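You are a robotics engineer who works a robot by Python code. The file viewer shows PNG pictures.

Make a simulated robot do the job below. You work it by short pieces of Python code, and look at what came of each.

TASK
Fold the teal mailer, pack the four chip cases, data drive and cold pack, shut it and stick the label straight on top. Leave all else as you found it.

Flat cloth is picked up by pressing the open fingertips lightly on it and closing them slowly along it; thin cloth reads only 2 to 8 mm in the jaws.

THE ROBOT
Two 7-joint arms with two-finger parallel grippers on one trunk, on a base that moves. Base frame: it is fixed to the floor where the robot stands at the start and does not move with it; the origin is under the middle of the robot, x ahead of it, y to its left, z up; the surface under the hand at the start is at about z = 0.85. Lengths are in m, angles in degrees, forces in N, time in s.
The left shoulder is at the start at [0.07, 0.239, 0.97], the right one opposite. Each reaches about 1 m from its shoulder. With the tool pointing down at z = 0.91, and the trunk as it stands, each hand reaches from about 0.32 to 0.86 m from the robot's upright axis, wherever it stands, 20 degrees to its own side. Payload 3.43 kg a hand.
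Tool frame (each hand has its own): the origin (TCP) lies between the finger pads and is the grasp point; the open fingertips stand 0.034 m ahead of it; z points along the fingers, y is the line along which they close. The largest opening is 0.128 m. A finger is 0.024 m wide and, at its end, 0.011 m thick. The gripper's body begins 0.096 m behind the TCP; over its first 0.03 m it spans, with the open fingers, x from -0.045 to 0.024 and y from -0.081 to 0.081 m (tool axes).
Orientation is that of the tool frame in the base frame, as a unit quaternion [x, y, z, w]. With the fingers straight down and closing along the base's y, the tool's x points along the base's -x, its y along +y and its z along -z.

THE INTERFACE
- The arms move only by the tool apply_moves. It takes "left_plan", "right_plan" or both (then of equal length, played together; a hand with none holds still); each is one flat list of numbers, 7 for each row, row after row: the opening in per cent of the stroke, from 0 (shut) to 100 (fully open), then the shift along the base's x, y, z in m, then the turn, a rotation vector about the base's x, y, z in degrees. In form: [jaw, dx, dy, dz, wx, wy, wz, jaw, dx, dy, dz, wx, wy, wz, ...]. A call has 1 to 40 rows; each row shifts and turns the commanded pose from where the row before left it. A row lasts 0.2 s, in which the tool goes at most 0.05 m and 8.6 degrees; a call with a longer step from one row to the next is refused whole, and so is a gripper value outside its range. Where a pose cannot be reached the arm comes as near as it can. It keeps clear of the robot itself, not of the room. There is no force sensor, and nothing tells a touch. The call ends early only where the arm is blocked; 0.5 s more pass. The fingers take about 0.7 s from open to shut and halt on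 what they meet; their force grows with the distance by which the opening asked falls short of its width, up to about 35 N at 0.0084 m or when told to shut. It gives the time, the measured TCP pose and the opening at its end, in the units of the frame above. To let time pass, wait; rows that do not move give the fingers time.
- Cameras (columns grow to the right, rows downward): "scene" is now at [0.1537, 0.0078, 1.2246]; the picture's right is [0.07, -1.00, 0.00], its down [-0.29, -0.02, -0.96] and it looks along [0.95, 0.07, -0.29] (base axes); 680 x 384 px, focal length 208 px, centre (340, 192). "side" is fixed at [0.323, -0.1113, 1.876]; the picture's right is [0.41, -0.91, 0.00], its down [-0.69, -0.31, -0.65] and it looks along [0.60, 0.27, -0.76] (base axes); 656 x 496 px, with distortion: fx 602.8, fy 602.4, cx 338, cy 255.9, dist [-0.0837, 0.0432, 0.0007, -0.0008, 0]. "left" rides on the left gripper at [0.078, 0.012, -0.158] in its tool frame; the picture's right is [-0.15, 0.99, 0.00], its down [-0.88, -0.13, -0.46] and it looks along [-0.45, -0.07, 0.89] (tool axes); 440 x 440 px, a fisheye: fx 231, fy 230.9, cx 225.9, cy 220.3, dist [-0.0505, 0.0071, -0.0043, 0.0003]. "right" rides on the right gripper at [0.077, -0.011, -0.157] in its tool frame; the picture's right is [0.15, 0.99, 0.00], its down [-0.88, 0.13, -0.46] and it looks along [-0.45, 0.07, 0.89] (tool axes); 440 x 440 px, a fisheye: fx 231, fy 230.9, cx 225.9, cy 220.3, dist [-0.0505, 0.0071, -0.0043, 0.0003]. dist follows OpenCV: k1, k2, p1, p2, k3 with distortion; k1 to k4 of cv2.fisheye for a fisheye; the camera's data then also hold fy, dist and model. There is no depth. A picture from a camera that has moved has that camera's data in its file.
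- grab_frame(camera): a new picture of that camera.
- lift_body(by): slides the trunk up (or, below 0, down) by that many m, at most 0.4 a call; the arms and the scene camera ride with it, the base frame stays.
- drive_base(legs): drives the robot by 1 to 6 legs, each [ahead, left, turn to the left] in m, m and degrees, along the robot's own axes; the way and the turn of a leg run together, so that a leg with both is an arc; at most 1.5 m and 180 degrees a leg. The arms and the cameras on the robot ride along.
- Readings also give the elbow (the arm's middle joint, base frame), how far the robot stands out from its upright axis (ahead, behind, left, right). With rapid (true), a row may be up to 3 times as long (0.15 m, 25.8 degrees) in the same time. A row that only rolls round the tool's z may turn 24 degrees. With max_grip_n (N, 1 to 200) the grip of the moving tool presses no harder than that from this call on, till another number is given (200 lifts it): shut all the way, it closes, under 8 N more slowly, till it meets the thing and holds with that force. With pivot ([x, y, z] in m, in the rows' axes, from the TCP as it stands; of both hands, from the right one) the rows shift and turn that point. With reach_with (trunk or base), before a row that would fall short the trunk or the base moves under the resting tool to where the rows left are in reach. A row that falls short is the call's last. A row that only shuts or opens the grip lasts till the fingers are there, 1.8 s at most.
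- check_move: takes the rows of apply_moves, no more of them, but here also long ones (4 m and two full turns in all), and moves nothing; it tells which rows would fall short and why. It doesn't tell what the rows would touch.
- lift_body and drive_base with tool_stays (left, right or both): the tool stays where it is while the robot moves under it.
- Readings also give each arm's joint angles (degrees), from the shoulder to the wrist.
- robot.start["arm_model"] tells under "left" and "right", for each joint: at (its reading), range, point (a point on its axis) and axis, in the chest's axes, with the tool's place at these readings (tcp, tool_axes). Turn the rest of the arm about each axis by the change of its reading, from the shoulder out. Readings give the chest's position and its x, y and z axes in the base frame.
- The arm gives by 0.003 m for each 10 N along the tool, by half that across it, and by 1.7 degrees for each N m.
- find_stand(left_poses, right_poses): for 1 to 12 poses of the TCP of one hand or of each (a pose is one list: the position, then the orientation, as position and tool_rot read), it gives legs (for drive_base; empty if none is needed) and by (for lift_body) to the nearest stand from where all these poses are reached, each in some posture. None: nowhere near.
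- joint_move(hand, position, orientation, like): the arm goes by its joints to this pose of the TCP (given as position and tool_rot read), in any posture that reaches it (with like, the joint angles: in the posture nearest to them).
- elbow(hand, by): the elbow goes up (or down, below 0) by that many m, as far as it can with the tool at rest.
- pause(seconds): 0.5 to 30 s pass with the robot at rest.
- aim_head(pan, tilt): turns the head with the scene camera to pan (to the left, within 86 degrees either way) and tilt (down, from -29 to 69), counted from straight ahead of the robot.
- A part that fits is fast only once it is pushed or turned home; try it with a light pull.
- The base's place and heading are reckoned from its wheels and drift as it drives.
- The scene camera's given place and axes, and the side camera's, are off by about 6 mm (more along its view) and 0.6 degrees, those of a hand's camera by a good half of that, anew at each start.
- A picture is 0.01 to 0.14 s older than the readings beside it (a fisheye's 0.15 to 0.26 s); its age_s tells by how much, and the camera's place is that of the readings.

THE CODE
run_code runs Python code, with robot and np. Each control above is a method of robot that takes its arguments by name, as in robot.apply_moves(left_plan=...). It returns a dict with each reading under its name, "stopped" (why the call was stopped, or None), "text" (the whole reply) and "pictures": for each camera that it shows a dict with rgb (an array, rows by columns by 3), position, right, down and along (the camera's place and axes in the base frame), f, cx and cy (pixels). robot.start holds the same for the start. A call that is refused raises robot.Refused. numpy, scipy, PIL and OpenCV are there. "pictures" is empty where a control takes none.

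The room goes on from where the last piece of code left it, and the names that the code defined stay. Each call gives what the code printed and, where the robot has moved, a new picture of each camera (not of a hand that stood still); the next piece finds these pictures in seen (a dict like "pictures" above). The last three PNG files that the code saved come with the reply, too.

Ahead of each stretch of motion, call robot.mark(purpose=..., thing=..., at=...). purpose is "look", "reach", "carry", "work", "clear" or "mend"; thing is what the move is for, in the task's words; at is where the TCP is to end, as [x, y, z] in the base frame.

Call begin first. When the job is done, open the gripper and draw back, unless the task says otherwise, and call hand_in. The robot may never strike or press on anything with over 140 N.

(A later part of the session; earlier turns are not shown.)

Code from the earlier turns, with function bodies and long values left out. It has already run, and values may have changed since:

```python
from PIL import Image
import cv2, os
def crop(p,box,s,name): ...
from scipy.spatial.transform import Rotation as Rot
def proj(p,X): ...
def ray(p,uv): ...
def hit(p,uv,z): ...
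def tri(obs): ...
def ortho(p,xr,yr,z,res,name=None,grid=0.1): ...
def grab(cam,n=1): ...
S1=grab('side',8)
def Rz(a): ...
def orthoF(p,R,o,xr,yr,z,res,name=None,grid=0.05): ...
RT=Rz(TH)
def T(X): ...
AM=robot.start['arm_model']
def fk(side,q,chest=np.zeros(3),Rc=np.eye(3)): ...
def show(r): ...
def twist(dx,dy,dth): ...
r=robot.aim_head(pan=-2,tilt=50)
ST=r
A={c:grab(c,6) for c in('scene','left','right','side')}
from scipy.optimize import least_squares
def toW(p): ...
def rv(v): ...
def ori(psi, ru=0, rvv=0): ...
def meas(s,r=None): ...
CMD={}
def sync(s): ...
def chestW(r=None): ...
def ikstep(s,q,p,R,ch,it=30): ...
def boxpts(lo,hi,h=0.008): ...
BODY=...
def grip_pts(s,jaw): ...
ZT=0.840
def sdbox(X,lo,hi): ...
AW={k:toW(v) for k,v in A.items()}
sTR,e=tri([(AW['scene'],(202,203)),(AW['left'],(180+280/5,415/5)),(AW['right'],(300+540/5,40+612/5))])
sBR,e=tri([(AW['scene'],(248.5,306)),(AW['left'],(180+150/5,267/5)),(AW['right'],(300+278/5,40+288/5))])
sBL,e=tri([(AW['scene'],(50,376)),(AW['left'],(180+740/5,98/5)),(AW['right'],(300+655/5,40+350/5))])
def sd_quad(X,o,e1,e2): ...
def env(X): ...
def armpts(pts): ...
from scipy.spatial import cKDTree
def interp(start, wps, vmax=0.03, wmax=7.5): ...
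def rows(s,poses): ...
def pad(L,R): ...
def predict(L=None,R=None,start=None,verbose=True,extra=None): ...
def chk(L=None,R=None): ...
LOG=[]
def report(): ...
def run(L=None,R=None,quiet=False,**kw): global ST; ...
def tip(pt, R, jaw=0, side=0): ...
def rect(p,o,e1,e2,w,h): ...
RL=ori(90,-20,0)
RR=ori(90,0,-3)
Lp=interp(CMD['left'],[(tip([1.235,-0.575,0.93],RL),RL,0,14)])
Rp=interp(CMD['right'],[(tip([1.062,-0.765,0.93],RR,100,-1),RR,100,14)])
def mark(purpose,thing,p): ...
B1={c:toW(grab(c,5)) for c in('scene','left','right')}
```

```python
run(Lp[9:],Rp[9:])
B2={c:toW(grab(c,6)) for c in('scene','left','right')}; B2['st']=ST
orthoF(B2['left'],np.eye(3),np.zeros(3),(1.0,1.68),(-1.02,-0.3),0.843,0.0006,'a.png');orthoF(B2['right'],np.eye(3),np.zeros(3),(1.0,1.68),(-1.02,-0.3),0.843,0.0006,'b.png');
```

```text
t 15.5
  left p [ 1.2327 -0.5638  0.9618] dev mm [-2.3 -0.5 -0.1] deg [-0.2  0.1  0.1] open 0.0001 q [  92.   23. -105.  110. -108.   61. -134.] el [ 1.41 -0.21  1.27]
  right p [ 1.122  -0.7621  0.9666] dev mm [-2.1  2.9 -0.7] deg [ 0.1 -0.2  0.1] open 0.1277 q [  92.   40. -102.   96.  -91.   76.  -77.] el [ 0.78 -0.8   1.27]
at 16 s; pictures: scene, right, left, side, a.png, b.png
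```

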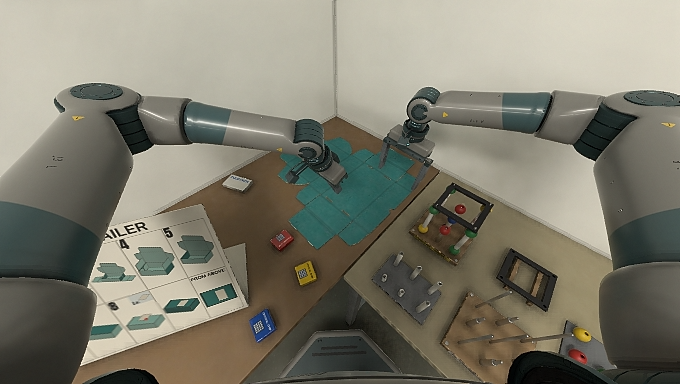

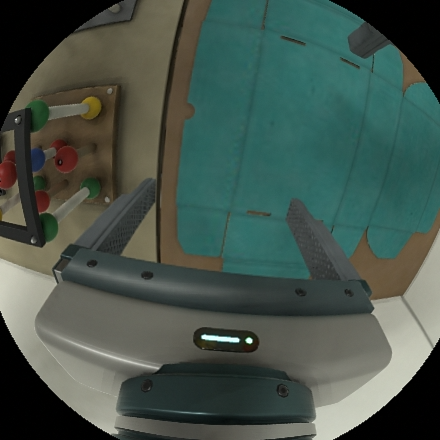

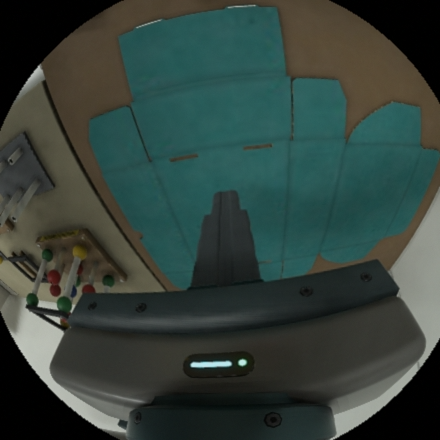

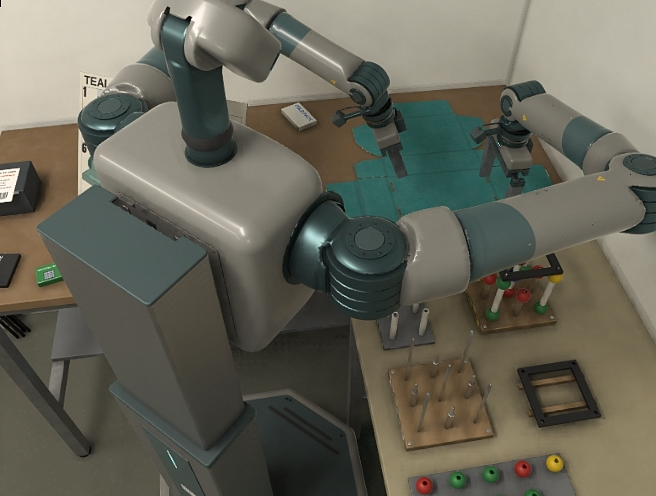

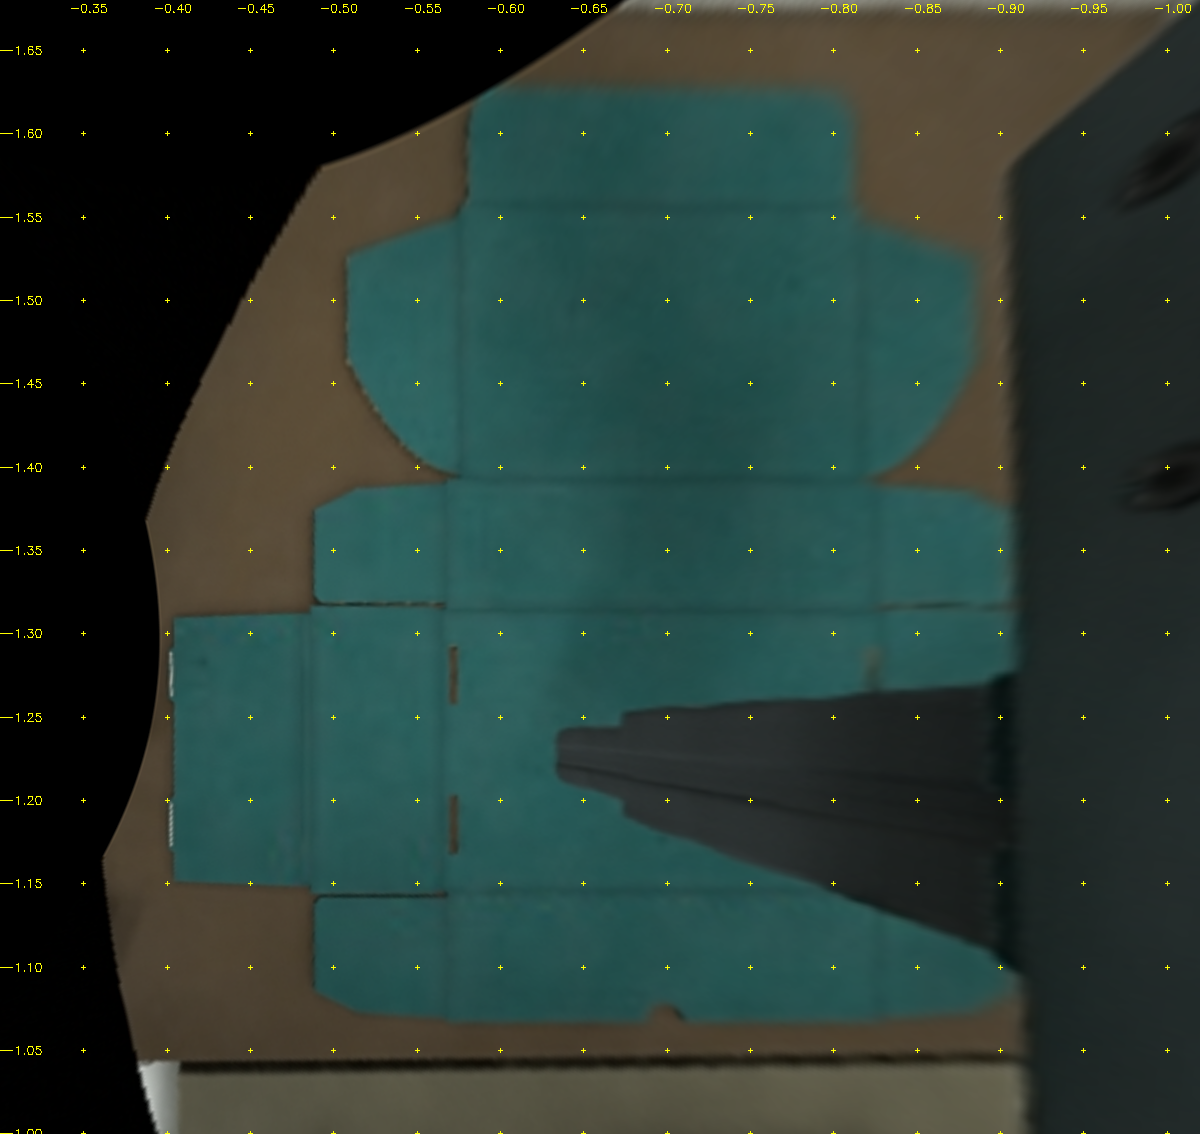

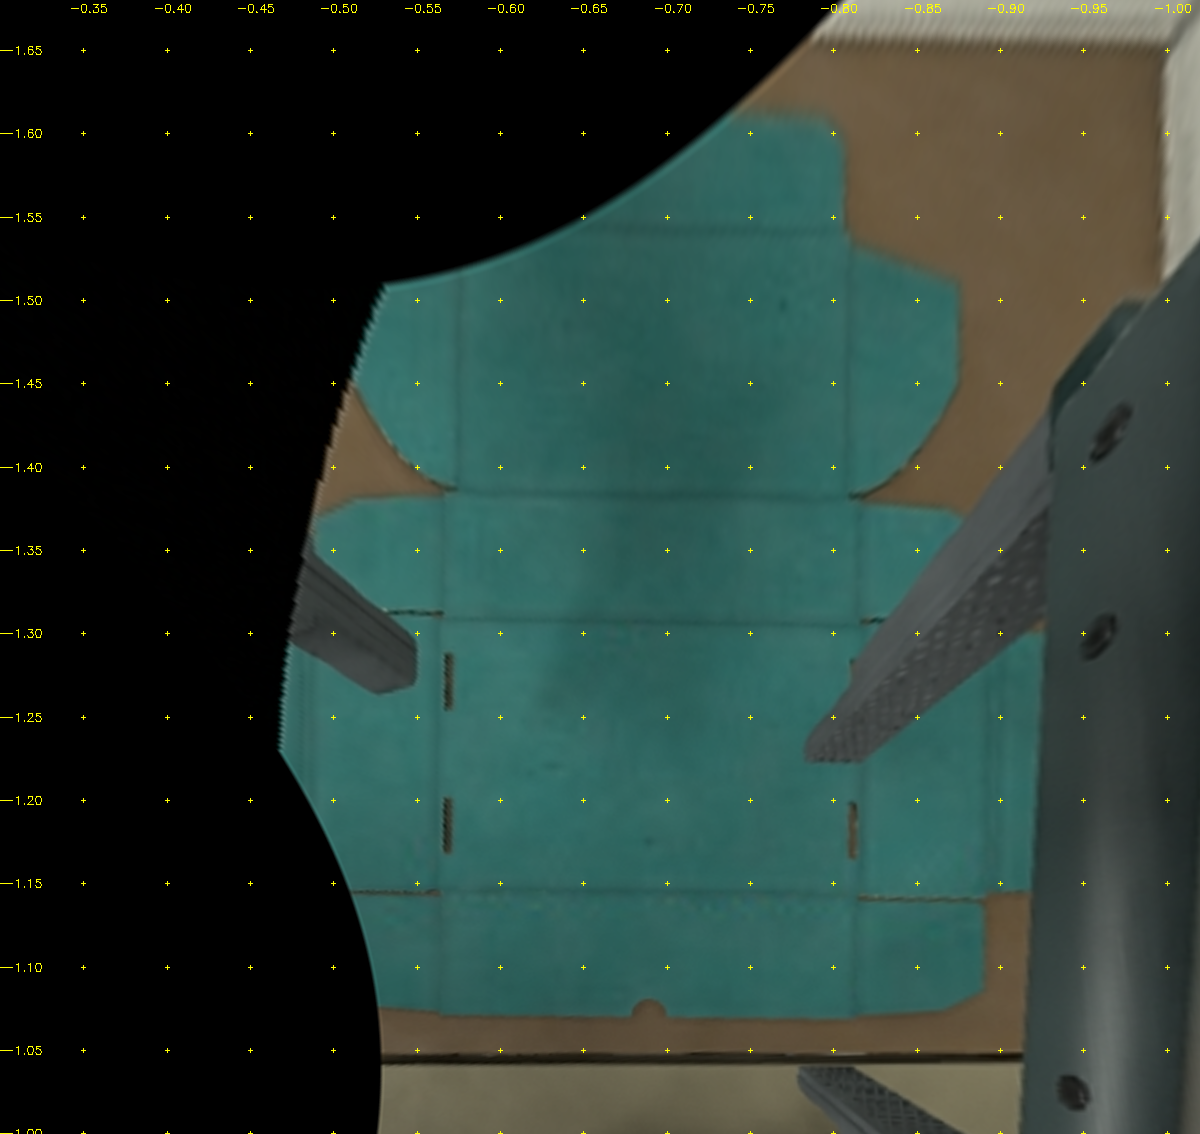

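```python
def finger_overlay(p,s,st,box,sc,name,corr=None):
    pos,R=meas(s,st); o=st[s+'_opening']/2
    im=np.array(crop(p,box,sc,'tmp.png'))
    for sg in(1,-1):
        c=np.array([[0.012,sg*o,-0.05],[0.012,sg*o,0.034],[-0.012,sg*o,0.034],[-0.012,sg*o,-0.05],[-0.012,sg*o,0.034],[0.012,sg*o,0.034],[0.012,sg*(o+0.011),0.034],[0.012,sg*(o+0.011),0.0]])
        uv=(proj(p,c@R.T+pos)+0.5-box[:2])*sc
        for a in uv: cv2.circle(im,tuple(np.round(a).astype(int)),2,(255,0,0),-1)
    Image.fromarray(im).save(name); return im
i1=finger_overlay(B2['right'],'right',B2['st'],(110,165,170,225),10,'tmp.png'); i2=finger_overlay(B2['right'],'right',B2['st'],(275,185,335,245),10,'tmp.png')
i3=finger_overlay(AW['left'],'left',AW['st'],(115,190,175,250),10,'tmp.png'); i4=finger_overlay(AW['left'],'left',AW['st'],(285,170,345,230),10,'tmp.png')
Image.fromarray(np.vstack([np.hstack([i1,i2]),np.hstack([i3,i4])])).save('a.png')
i5=finger_overlay(B2['left'],'left',B2['st'],(195,175,255,235),10,'tmp.png'); i6=finger_overlay(B1['left'],'left',B1['st'],(170,175,290,235),10,'tmp.png')
Image.fromarray(np.hstack([i5,i6])).save('b.png'); os.remove('tmp.png')
for V in(AW,B1,B2):
  for s in('left','right'):
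    pos,R=meas(s,V['st']); p=V[s]; print(s,R.T@(p['position']-pos),R.T@p['right'],R.T@p['along'])
```

```text
left [ 0.0769  0.011  -0.1581] [-0.1466  0.9892 -0.0014] [-0.4534 -0.0661  0.8888]
right [ 0.0765 -0.011  -0.1578] [0.145  0.9894 0.001 ] [-0.451   0.0653  0.8902]
left [ 0.0766  0.0129 -0.1574] [-0.1466  0.9892  0.001 ] [-0.4518 -0.0678  0.8895]
right [ 0.0772 -0.012  -0.1589] [ 0.147   0.9892 -0.0014] [-0.4526  0.0686  0.8891]
left [ 0.0786  0.0126 -0.1571] [-0.1476  0.9891  0.0026] [-0.449  -0.0693  0.8909]
right [ 0.0761 -0.0109 -0.1569] [ 0.1454  0.9894 -0.0005] [-0.45    0.0667  0.8905]
at 16 s; pictures: a.png, b.png
```

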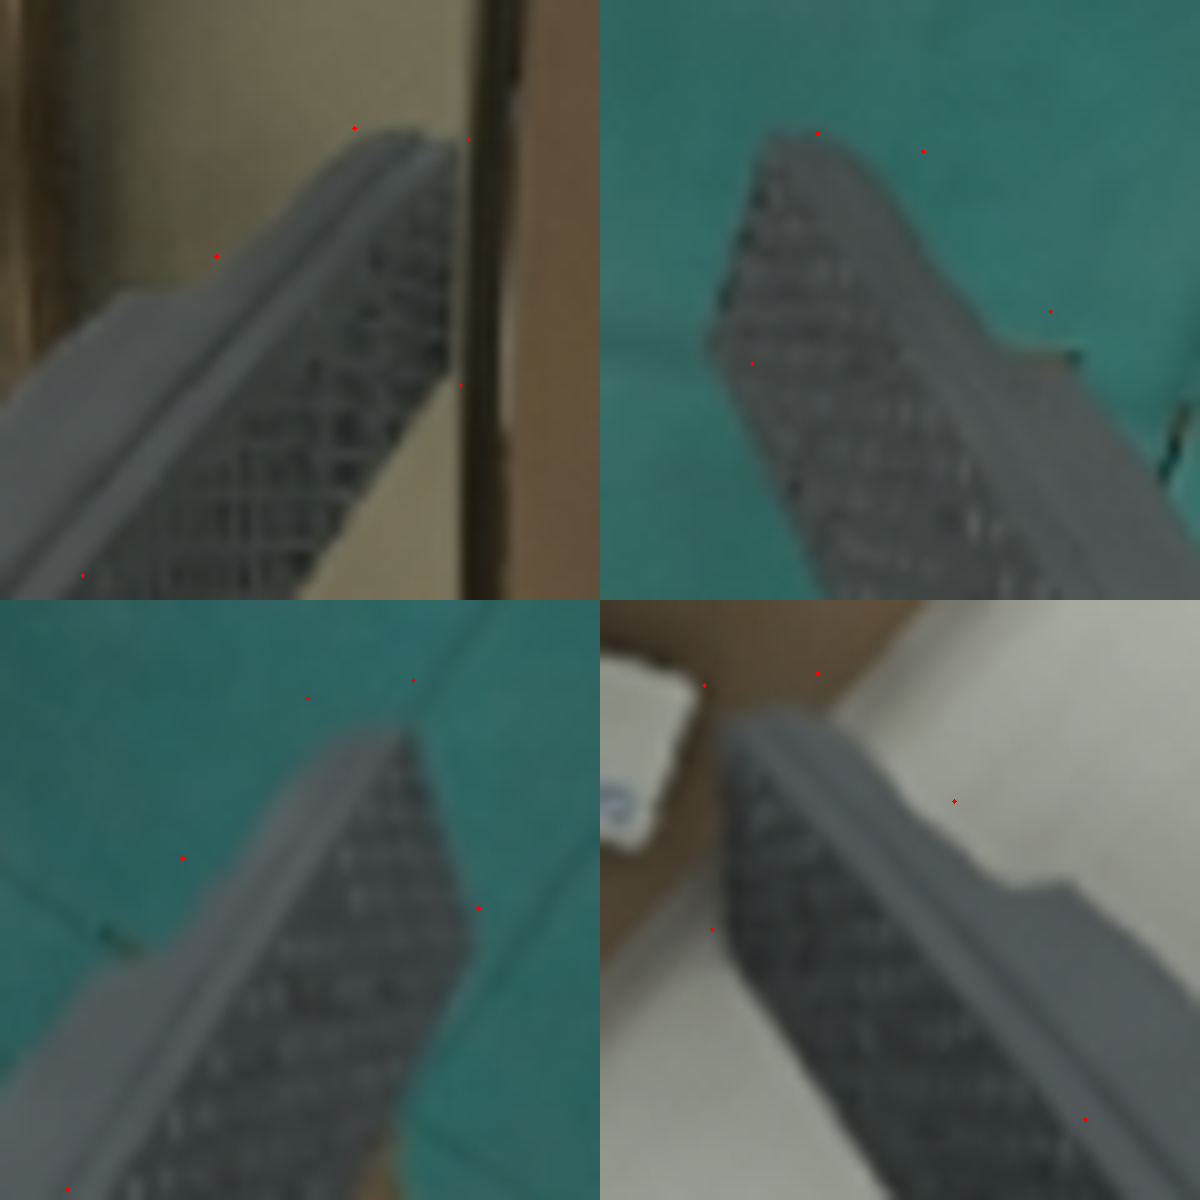

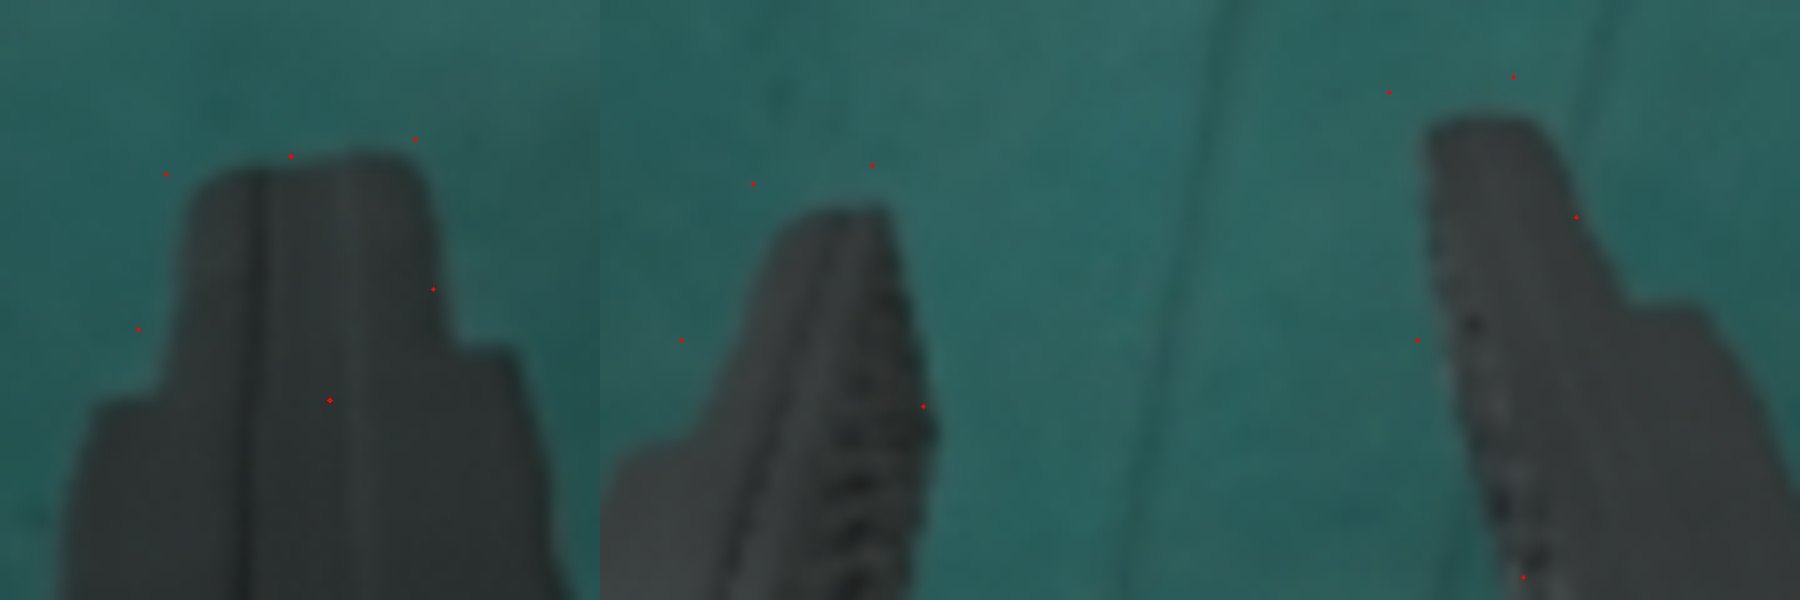

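```python
def mkcam(pos,right,along,like):
    a=np.array(along,float);a/=np.linalg.norm(a); r_=np.array(right,float); r_-=a*(a@r_); r_/=np.linalg.norm(r_)
    q={k:v for k,v in like.items() if k!='rgb'}; q.update(position=np.array(pos,float),right=r_,down=np.cross(a,r_),along=a); return q
MOUNT={'left':mkcam((0.0774,0.0123,-0.1577),(-0.1465,0.9892,0.0005),(-0.451,-0.0674,0.890),B2['left']),
       'right':mkcam((0.0766,-0.0114,-0.1582),(0.146,0.9893,0),(-0.451,0.0666,0.890),B2['right'])}
def corr(p,c):
    q=dict(p); M=np.stack([p['right'],p['down'],p['along']],1)
    q['position']=p['position']+M@c[:3]; M2=M@Rot.from_rotvec(c[3:6]).as_matrix()
    q['right'],q['down'],q['along']=M2.T; return q
FING={'right':[((0.012,-0.06385,0.034),(155.7,179.0)),((-0.012,-0.06385,0.034),(154.5,201.7)),((0.012,0.06385,0.034),(291.3,197.5)),((-0.012,0.06385,0.034),(285.0,219.3))],
      'left':[((0.012,-0.06395,0.034),(155.7,202.0)),((-0.012,-0.06395,0.034),(162.1,225.0)),((0.012,0.06395,0.034),(296.7,182.0)),((-0.012,0.06395,0.034),(297.3,205.0))]}
def teal(im):
    im=im.astype(np.float32); return (im[...,1]-im[...,0])/(im.sum(-1)+30)
def patch(p,c,h,z,res=0.0005):
    g=np.arange(-h,h+1e-9,res); X,Y=np.meshgrid(c[0]+g,c[1]+g,indexing='ij'); uv=proj(p,np.stack([X,Y,np.full_like(X,z)],-1)).astype(np.float32)
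    return cv2.remap(p['rgb'],uv[...,0],uv[...,1],cv2.INTER_CUBIC)
SW=toW(S1); SW['position']=SW['position']+[-0.026,-0.002,0]
feat=[(1.154,-0.406),(1.311,-0.406),(1.148,-0.486),(1.315,-0.487),(1.08,-0.495),(1.38,-0.495),(1.078,-0.692),(1.525,-0.51),(1.55,-0.578),(1.62,-0.588),(1.62,-0.803),(1.55,-0.815),(1.522,-0.88),(1.375,-0.89),(1.31,-0.90),(1.305,-0.98),(1.15,-0.978),(1.144,-0.895),(1.187,-0.57),(1.274,-0.57),(1.185,-0.815),(1.272,-0.815),(1.393,-0.555),(1.39,-0.835)]
views=[('scene',AW['scene']),('scene',B2['scene'])]+[(s,V[s]) for V in(AW,B1,B2) for s in('left','right')]+[('side',SW)]
obs=[]
for vi,(nm,p) in enumerate(views):
    for fi,c in enumerate(feat):
        t=cv2.GaussianBlur(teal(patch(SW,c,0.02,0.845)),(0,0),2); im=patch(p,c,0.036,0.841 if nm!='side' else 0.845); w=cv2.GaussianBlur(teal(im),(0,0),4)
        m=cv2.matchTemplate(w,t,cv2.TM_CCOEFF_NORMED); i,j=np.unravel_index(m.argmax(),m.shape)
        if m[i,j]>(0.95 if fi not in(18,19,20,21) else 0.85) and 0<i<m.shape[0]-1 and 0<j<m.shape[1]-1:
            di=(m[i-1,j]-m[i+1,j])/(2*(m[i-1,j]-2*m[i,j]+m[i+1,j])); dj=(m[i,j-1]-m[i,j+1])/(2*(m[i,j-1]-2*m[i,j]+m[i,j+1]))
            X=np.array([c[0]+(i+di)*0.0005-0.016,c[1]+(j+dj)*0.0005-0.016,0.841 if nm!='side' else 0.845]); obs.append((vi,fi,proj(p,X)))
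print(np.bincount([o[0] for o in obs]))
names=['left','right','scene','side']
def unpack(x): return {n:x[6*i:6*i+6] for i,n in enumerate(names)},x[24],x[25:25+2*len(feat)].reshape(-1,2),x[25+2*len(feat):].reshape(-1,6)
def resid(x,det=False):
    C,z,F,Vn=unpack(x); r=[]
    cams=[corr(corr(p,C[nm]),Vn[i]) for i,(nm,p) in enumerate(views)]
    for vi in range(len(views)):
        o=[a for a in obs if a[0]==vi]; X=np.c_[F[[a[1] for a in o]],np.full(len(o),z)]; e=proj(cams[vi],X)-np.array([a[2] for a in o]); r.append(e.ravel()/0.4)
        if det: print(vi,views[vi][0],len(o),np.sqrt((e**2).mean()).round(2),Vn[vi][:3]*1000,np.degrees(Vn[vi][3:]))
    for s in FING:
        e=proj(corr(MOUNT[s],C[s]),np.array([a for a,b in FING[s]]))-np.array([b for a,b in FING[s]]); r.append(e.ravel()/0.6)
        if det: print(s,e.round(1).tolist())
    for n,(a,b) in zip(names,[(.0035,.35),(.0035,.35),(.006,.6),(.03,2)]): r.append(C[n]/np.r_[[a]*3,[np.radians(b)]*3])
    r.append((Vn/np.r_[[0.0006]*3,[np.radians(0.08)]*3]).ravel()); r.append((F-np.array(feat)).ravel()/0.05)
    return np.concatenate(r)
x0=np.r_[np.zeros(24),0.841,np.array(feat).ravel(),np.zeros(6*len(views))]
sol=least_squares(resid,x0,loss='soft_l1',f_scale=2,x_scale=0.002); resid(sol.x,True)
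CAL,zc,F,_=unpack(sol.x); cov=np.linalg.inv(sol.jac.T@sol.jac)
print('z',zc,np.sqrt(cov[24,24]))
for n in names: print(n,CAL[n][:3]*1000,np.degrees(CAL[n][3:]))
print((F-feat).mean(0),np.sqrt(np.diag(cov))[25:29])
orthoF(corr(B2['left'],CAL['left']),np.eye(3),np.zeros(3),(1.0,1.68),(-1.02,-0.3),zc,0.0006,'a.png');orthoF(corr(B2['right'],CAL['right']),np.eye(3),np.zeros(3),(1.0,1.68),(-1.02,-0.3),zc,0.0006,'b.png');
```

```text
[23 21 19 18 18 19 17 11 24]
0 scene 23 0.11 [0.07   0.0032 0.048 ] [-0.0002  0.0036  0.005 ]
1 scene 21 0.17 [-0.0636 -0.0103  0.0131] [-0.0032 -0.0032 -0.0041]
2 left 19 0.14 [-0.0153 -0.0111 -0.0542] [ 0.016  -0.0007 -0.0096]
3 right 18 0.15 [ 0.2084  0.0767 -0.2286] [-0.0294  0.0475  0.0279]
4 left 18 0.08 [ 0.1283 -0.151   0.0604] [0.0137 0.0123 0.0081]
5 right 19 0.15 [-0.4062 -0.3794  0.8165] [ 0.003  -0.0556 -0.1484]
6 left 17 0.14 [ 0.0902  0.0291 -0.0003] [-0.0315 -0.001   0.0124]
7 right 11 0.2 [ 0.0629  0.4207 -0.596 ] [ 0.0037 -0.0086  0.0593]
8 side 24 0.12 [-0.0025 -0.0075  0.007 ] [-0.001   0.0004 -0.0001]
right [[-0.1, -0.8], [0.3, 0.2], [-0.0, -0.1], [0.0, 0.4]]
left [[-0.2, -0.1], [0.2, -0.2], [-0.3, -0.5], [-0.0, 1.0]]
z 0.8478086009283895 0.0009567753630367866
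left [-1.3256 -3.1059  2.5173] [-0.111  -0.0752  0.3833]
right [ 3.5478 -0.4001 -5.3434] [-0.3516 -0.0407 -0.227 ]
scene [ 0.6433 -0.6942  7.0989] [-0.1926  0.0206  0.049 ]
side [ -6.2396 -19.5576  18.6395] [-0.622   0.2409 -0.0837]
[-0.0024  0.0041] [0.0007 0.0007 0.0007 0.0008]
at 16 s; pictures: a.png, b.png
```

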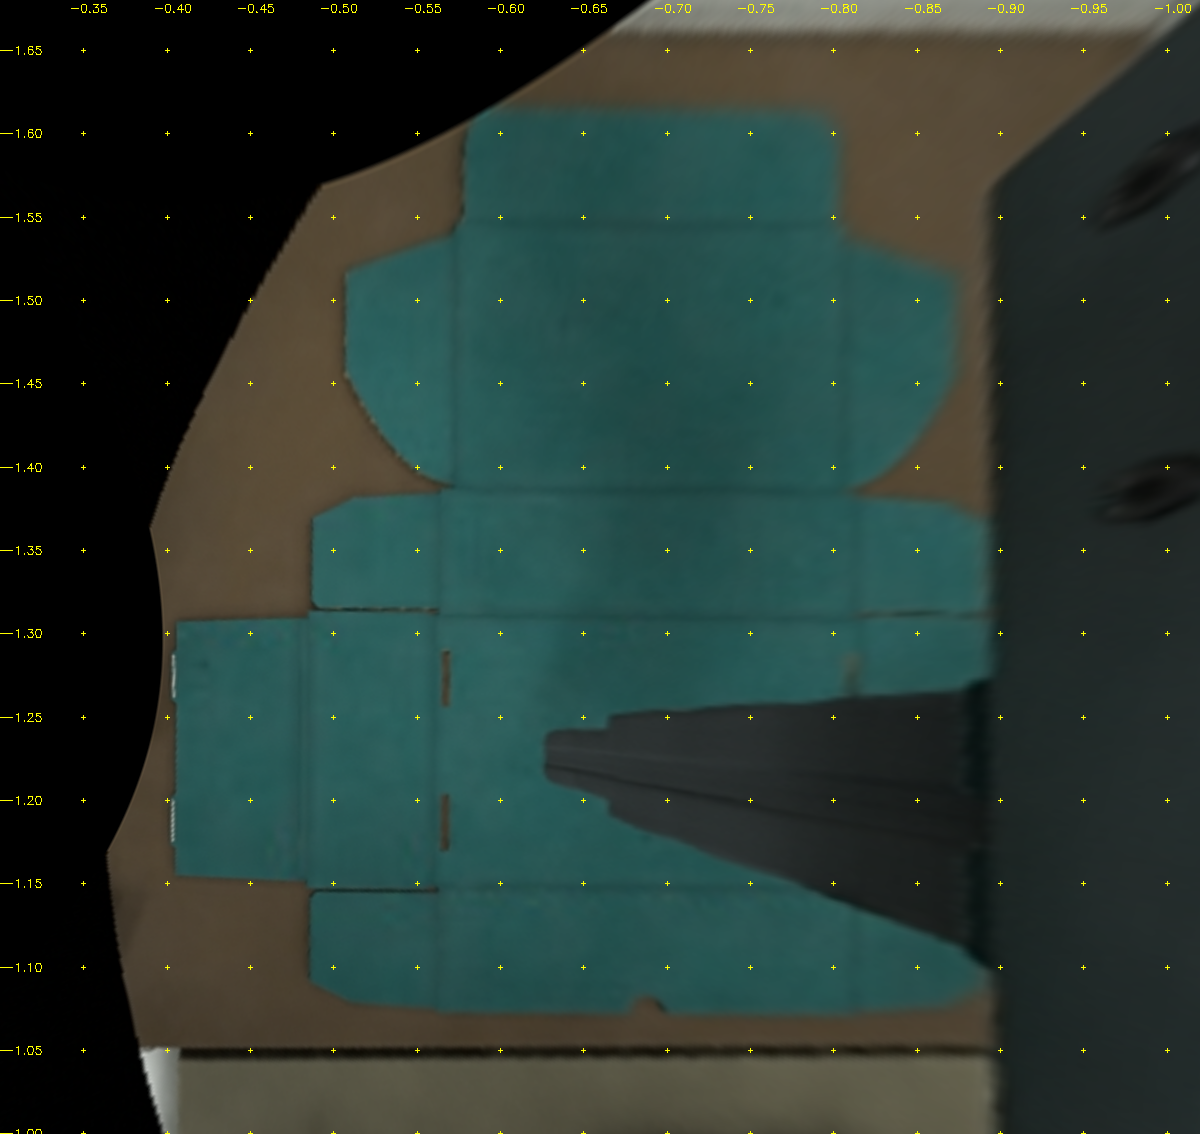

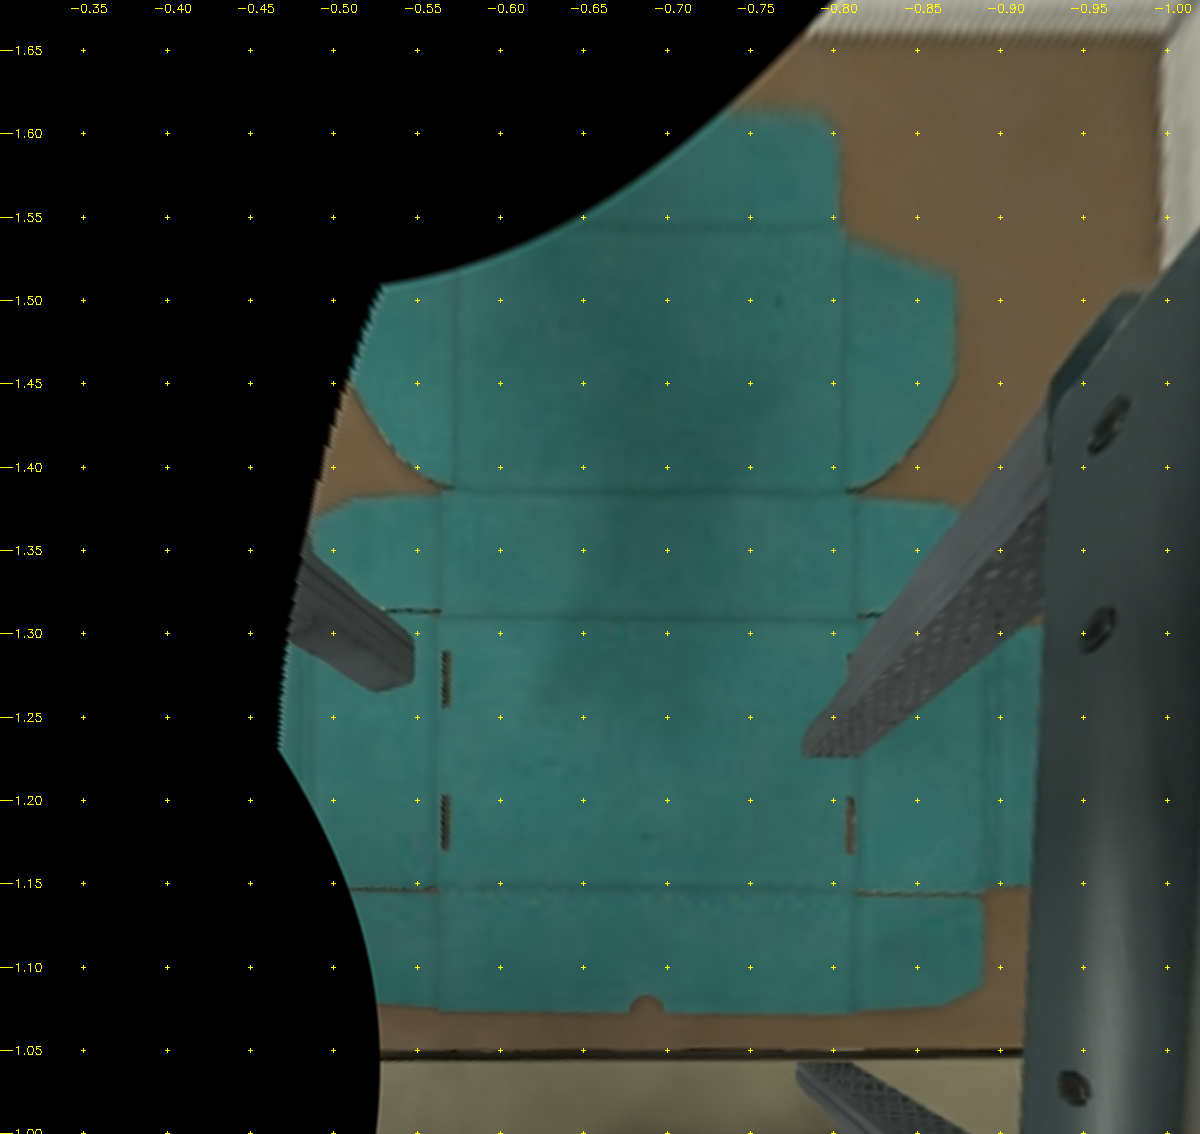

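```python
ZT=0.847
def cam(c,n=4):
    p=toW(grab(c,n)); p['raw']=p['position'].copy(); p['rawM']=np.stack([p['right'],p['down'],p['along']],1)
    if c=='side': p['position']=p['position']+[-0.026,-0.002,0]
    return corr(p,CAL[c])
def tcp_from_cam(s,p):
    m=MOUNT[s]; M=np.stack([p['right'],p['down'],p['along']],1); Mm=np.stack([m['right'],m['down'],m['along']],1); R=M@Mm.T
    return np.asarray(p['position'])-R@m['position'],R
def report():
    for s in('left','right'):
        p,R=meas(s); pc=ST['pictures'].get(s) or robot.grab_frame(camera=s)['pictures'][s]; p2,R2=tcp_from_cam(s,toW(pc))
        print(' ',s,'p',p.round(4),'dev',((p-CMD[s][0])*1000).round(1),'cam',((p2-CMD[s][0])*1000).round(1),'deg',np.degrees(Rot.from_matrix(R@CMD[s][1].T).as_rotvec()).round(1),'open',ST[s+'_opening'],'q',np.round(ST[s+'_joint angles']).astype(int),'el',T(ST[s+'_elbow']).round(2))
for s,PP in(('left',Lp),('right',Rp)):
    for V,k in((B1,8),(B2,13)):
        print(s,((meas(s,V['st'])[0]-PP[k][0])*1000).round(1),((tcp_from_cam(s,V[s])[0]-PP[k][0])*1000).round(1))
# ---- box model
BX=dict(c=np.array([1.2285,-0.688,0.848]),yaw=-0.45)
ANG=dict(F=0,B=0,lid=0,tuck=0,dL=0,dR=0,eFL=0,eFR=0,eBL=0,eBR=0,oL=0,oR=0,rL=0,rR=0,iL=0,iR=0)
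a_,b_,H_=0.0805,0.1265,0.075
PAN={'base':(None,None,None,[(-a_,-b_),(a_,-b_),(a_,b_),(-a_,b_)]),
 'F':('base',(-a_,0),(0,1,0),[(-a_,-.124),(-a_,.124),(-a_-H_,.124),(-a_-H_,-.124)]),
 'B':('base',(a_,0),(0,-1,0),[(a_,-.124),(a_,.124),(a_+.076,.124),(a_+.076,-.124)]),
 'lid':('B',(a_+.076,0),(0,-1,0),[(.1565,-.1175),(.1565,.1175),(.3165,.1175),(.3165,-.1175)]),
 'tuck':('lid',(.3165,0),(0,-1,0),[(.3165,-.1135),(.3165,.1135),(.372,.1135),(.3855,.10),(.3855,-.10),(.372,-.1135)])}
for n,g in(('L',1),('R',-1)):
    PAN['d'+n]=('lid',(0,g*.1175),(g,0,0),[(.159,g*.1175),(.165,g*.136),(.178,g*.152),(.2,g*.169),(.226,g*.182),(.287,g*.182),(.31,g*.1175)])
    for w,h in(('F',-1),('B',1)):
        PAN['e'+w+n]=(w,(0,g*.124),(g,0,0),[(h*.084,g*.124),(h*.084,g*.2005),(h*.14,g*.2005),(h*.151,g*.177),(h*.154,g*.124)])
    PAN['o'+n]=('base',(0,g*b_),(g,0,0),[(-.0825,g*b_),(.0825,g*b_),(.0825,g*.2025),(-.0825,g*.2025)])
    PAN['r'+n]=('o'+n,(0,g*.2025),(g,0,0),[(-.079,g*.2025),(.079,g*.2025),(.079,g*.2085),(-.079,g*.2085)])
    PAN['i'+n]=('r'+n,(0,g*.2085),(g,0,0),[(-.079,g*.2085),(.079,g*.2085),(.076,g*.282),(-.076,g*.282)])
def ptf(n,ang=None,bx=None):
    ang=ang or ANG; bx=bx or BX
    if n=='base': return Rz(np.radians(bx['yaw']))@bx.get('tilt',np.eye(3)),bx['c']
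    par,h,ax,_=PAN[n]; R,t=ptf(par,ang,bx); Ri=rv(np.array(ax,float)*ang[n]); h=np.r_[h,0]
    return R@Ri,R@(h-Ri@h)+t
def ppt(n,xy,ang=None,bx=None):
    R,t=ptf(n,ang,bx); xy=np.asarray(xy,float)
    if xy.shape[-1]==2: xy=np.concatenate([xy,np.zeros(xy.shape[:-1]+(1,))],-1)
    return xy@R.T+t
def overlay(p,box=None,sc=2,ang=None,bx=None,only=None,draw=True,gain=1.0):
    box=box or (0,0,p['rgb'].shape[1],p['rgb'].shape[0])
    im=Image.fromarray(p['rgb']).crop(box); im=np.array(im.resize((int(im.width*sc),int(im.height*sc)),Image.LANCZOS)); im=np.clip(im*gain,0,255).astype(np.uint8)
    if draw:
      for n in (only or PAN):
        V=np.array(PAN[n][3]); V=np.vstack([V,V[:1]]); X=np.vstack([np.linspace(V[i],V[i+1],max(2,int(np.linalg.norm(V[i+1]-V[i])/0.006))) for i in range(len(V)-1)])
        uv=(proj(p,ppt(n,X,ang,bx))+0.5-box[:2])*sc-0.5
        for a in uv:
            if -5<a[0]<3000 and -5<a[1]<3000: cv2.circle(im,tuple(np.round(a).astype(int)),1,(255,255,0) if n[0] in'ed' else (255,60,60),-1)
    return im
def save(ims,name):
    h=max(i.shape[0] for i in ims); Image.fromarray(np.hstack([np.pad(i,((0,h-i.shape[0]),(0,0),(0,0))) for i in ims])).save(name)
save([overlay(corr(B2['left'],CAL['left']),(0,0,440,300),2),overlay(corr(B2['right'],CAL['right']),(0,0,440,300),2)],'a.png')
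```

```text
left [-2.4  0.1  2.6] [-1.6 -0.7  2.6]
left [-2.3 -0.5 -0.1] [-2.4  0.8 -1.4]
right [1.  0.5 1.2] [0.7 0.7 2.1]
right [-2.1  2.9 -0.7] [-1.5  2.5 -2.1]
at 16 s; pictures: a.png
```

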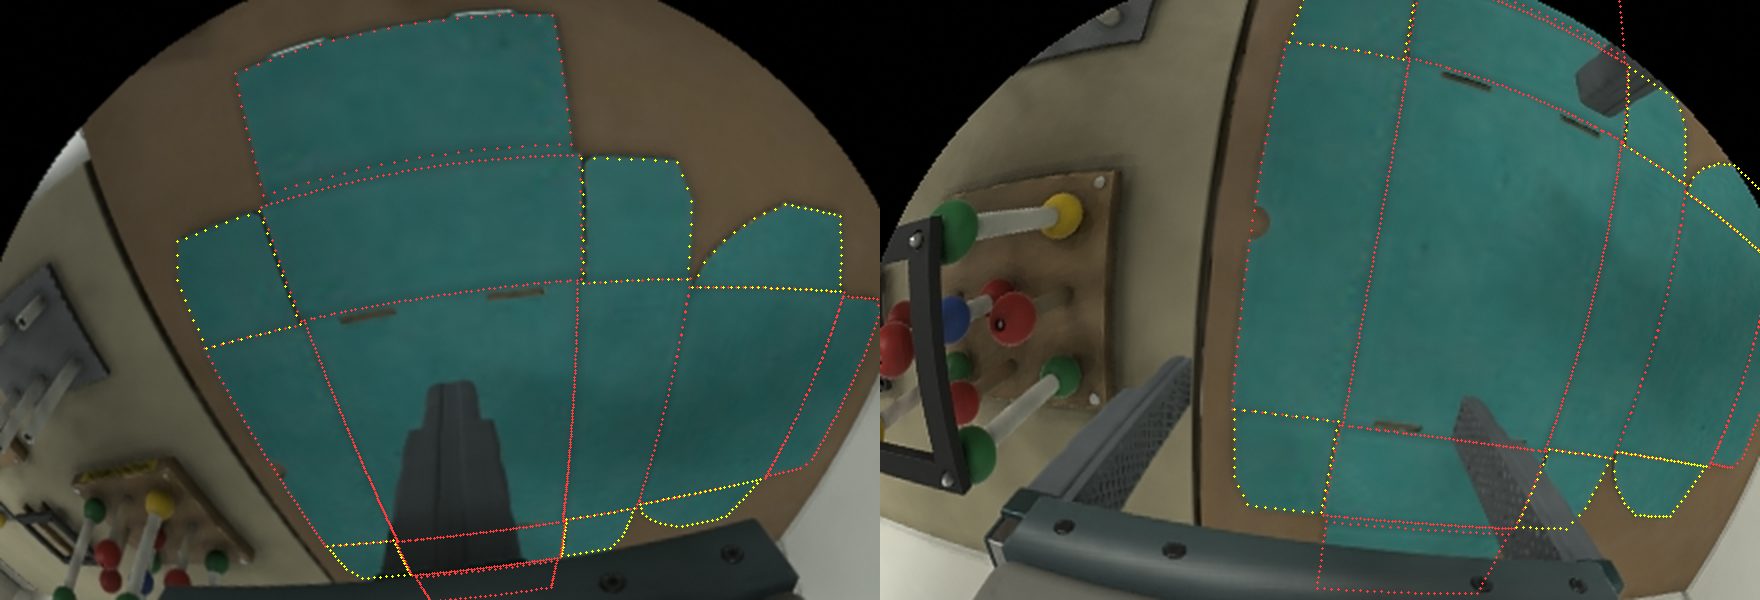

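```python
def shift(s,d): CMD[s]=(CMD[s][0]+np.array(d)/1000,CMD[s][1],CMD[s][2])
shift('left',[-2.2,0,0.5]); shift('right',[-1,2,-0.5])
RR=ori(89.55,0,-2)
hl=np.array([1.225,-0.597,0.849]); fr=np.array([1.066,-0.765,0.845])
Lp=interp(CMD['left'],[(tip(hl+[0,0,0.012],RL),RL,0,3),(tip(hl,RL),RL,0,3)])
Rp=interp(CMD['right'],[(tip(fr+[0,0,0.012],RR,100,-1),RR,100,3),(tip(fr,RR,100,-1),RR,100,3)])
predict(Lp,Rp)
mark('reach','teal mailer front wall',Rp[-1][0])
run(Lp,Rp)
K={c:cam(c) for c in('left','right')}
save([overlay(K['left'],(120,100,340,280),4),overlay(K['right'],(100,100,340,280),4)],'a.png')
print(ST['chest position'])
```

```text
rows 6 close: {'larm:sign': (0.045, 5), 'r:model': (0.056, 0)}
  left q [  84.   19. -108.  102. -115.   56. -134.] elbow [ 1.4   -0.238  1.216] ikerr 0.0
  right q [  84.   36. -105.   89.  -95.   70.  -79.] elbow [ 0.801 -0.794  1.224] ikerr 0.0
t 17.0
  left p [ 1.2248 -0.5872  0.8897] dev [-0.2 -1.8  8.8] cam [-1.4 -1.2  8. ] deg [-0.4 -0.  -0.1] open 0.0001 q [  84   19 -108  102 -115   57 -134] el [ 1.4  -0.23  1.22]
  right p [ 1.1276 -0.7649  0.8864] dev [-1.1  0.6  5.2] cam [-1.4  0.2  3.9] deg [-0.2  0.2  0. ] open 0.1277 q [  84   37 -104   90  -95   71  -78] el [ 0.79 -0.79  1.23]
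[0.7695, 0.3032, 1.2698]
at 17 s; pictures: scene, right, left, side, a.png
```

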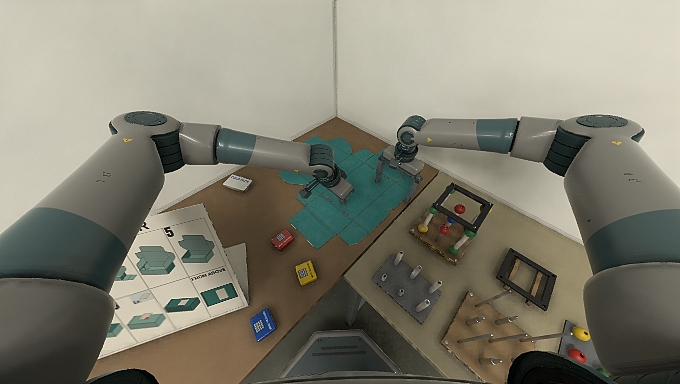

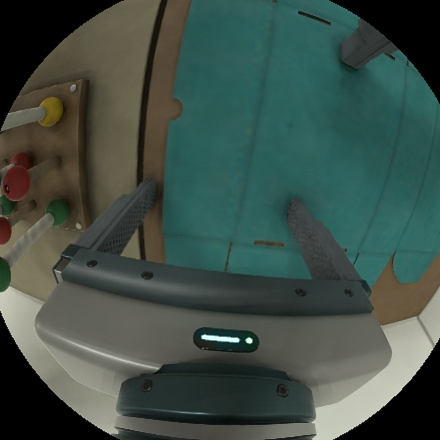

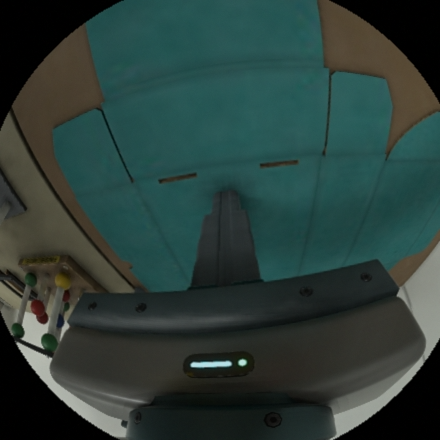

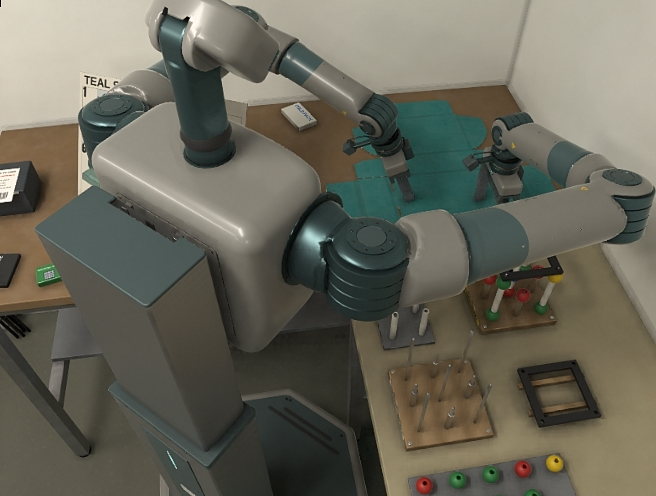

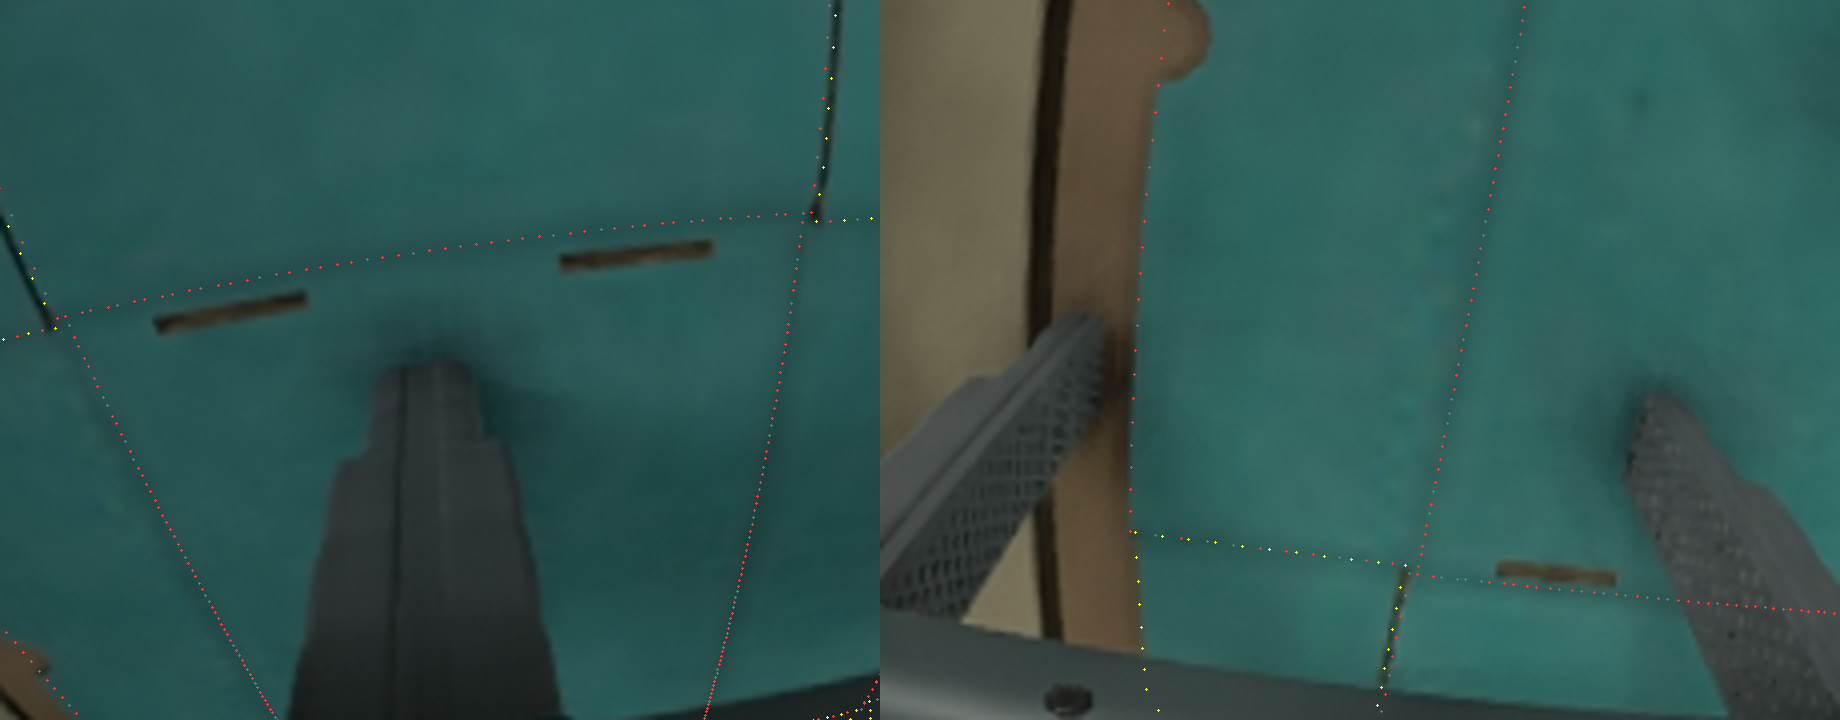

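```python
ZT=0.850; BX['c'][2]=0.8515
hu=1.1474; L_=0.075
def arc_pt(th,bias): 
    t=np.radians(th); return np.array([hu-L_*np.cos(t)+bias,-0.765,0.8488+L_*np.sin(t)])
w=[(tip([1.069,-0.765,0.848],RR,100,-1),RR,100,1),(tip([1.0735,-0.765,0.848],RR,100,-1),RR,100,1),(tip([1.0768,-0.765,0.848],RR,100,-1),RR,100,1),(None,None,None,1)]
for th in(3,7,12,18,25): w.append((tip(arc_pt(th,0.0044),RR,100,-1),RR,100,1))
Rp=interp(CMD['right'],w); Lp=interp(CMD['left'],[(CMD['left'][0]+[0,0,0.0025],None,None,2)])
mark('work','teal mailer front wall',Rp[-1][0])
run(Lp,Rp)
K={c:cam(c) for c in('left','right')}
an=dict(ANG,F=25)
save([overlay(K['left'],(20,60,340,300),3,an),overlay(K['right'],(100,40,340,280),3,an)],'a.png')
```

```text
t 19.3
  left p [ 1.2257 -0.5863  0.8884] dev [ 0.7 -0.9  5. ] cam [0.3 0.  4.2] deg [-0.4 -0.  -0.1] open 0.0001 q [  85   19 -108  102 -115   57 -134] el [ 1.4  -0.23  1.22]
  right p [ 1.1462 -0.7663  0.919 ] dev [-0.4 -0.8  2.3] cam [-0.6 -1.8  1.4] deg [-0.1  0.1  0. ] open 0.1277 q [  87   35 -102   89  -93   74  -79] el [ 0.81 -0.79  1.24]
at 19 s; pictures: scene, right, side, a.png
```

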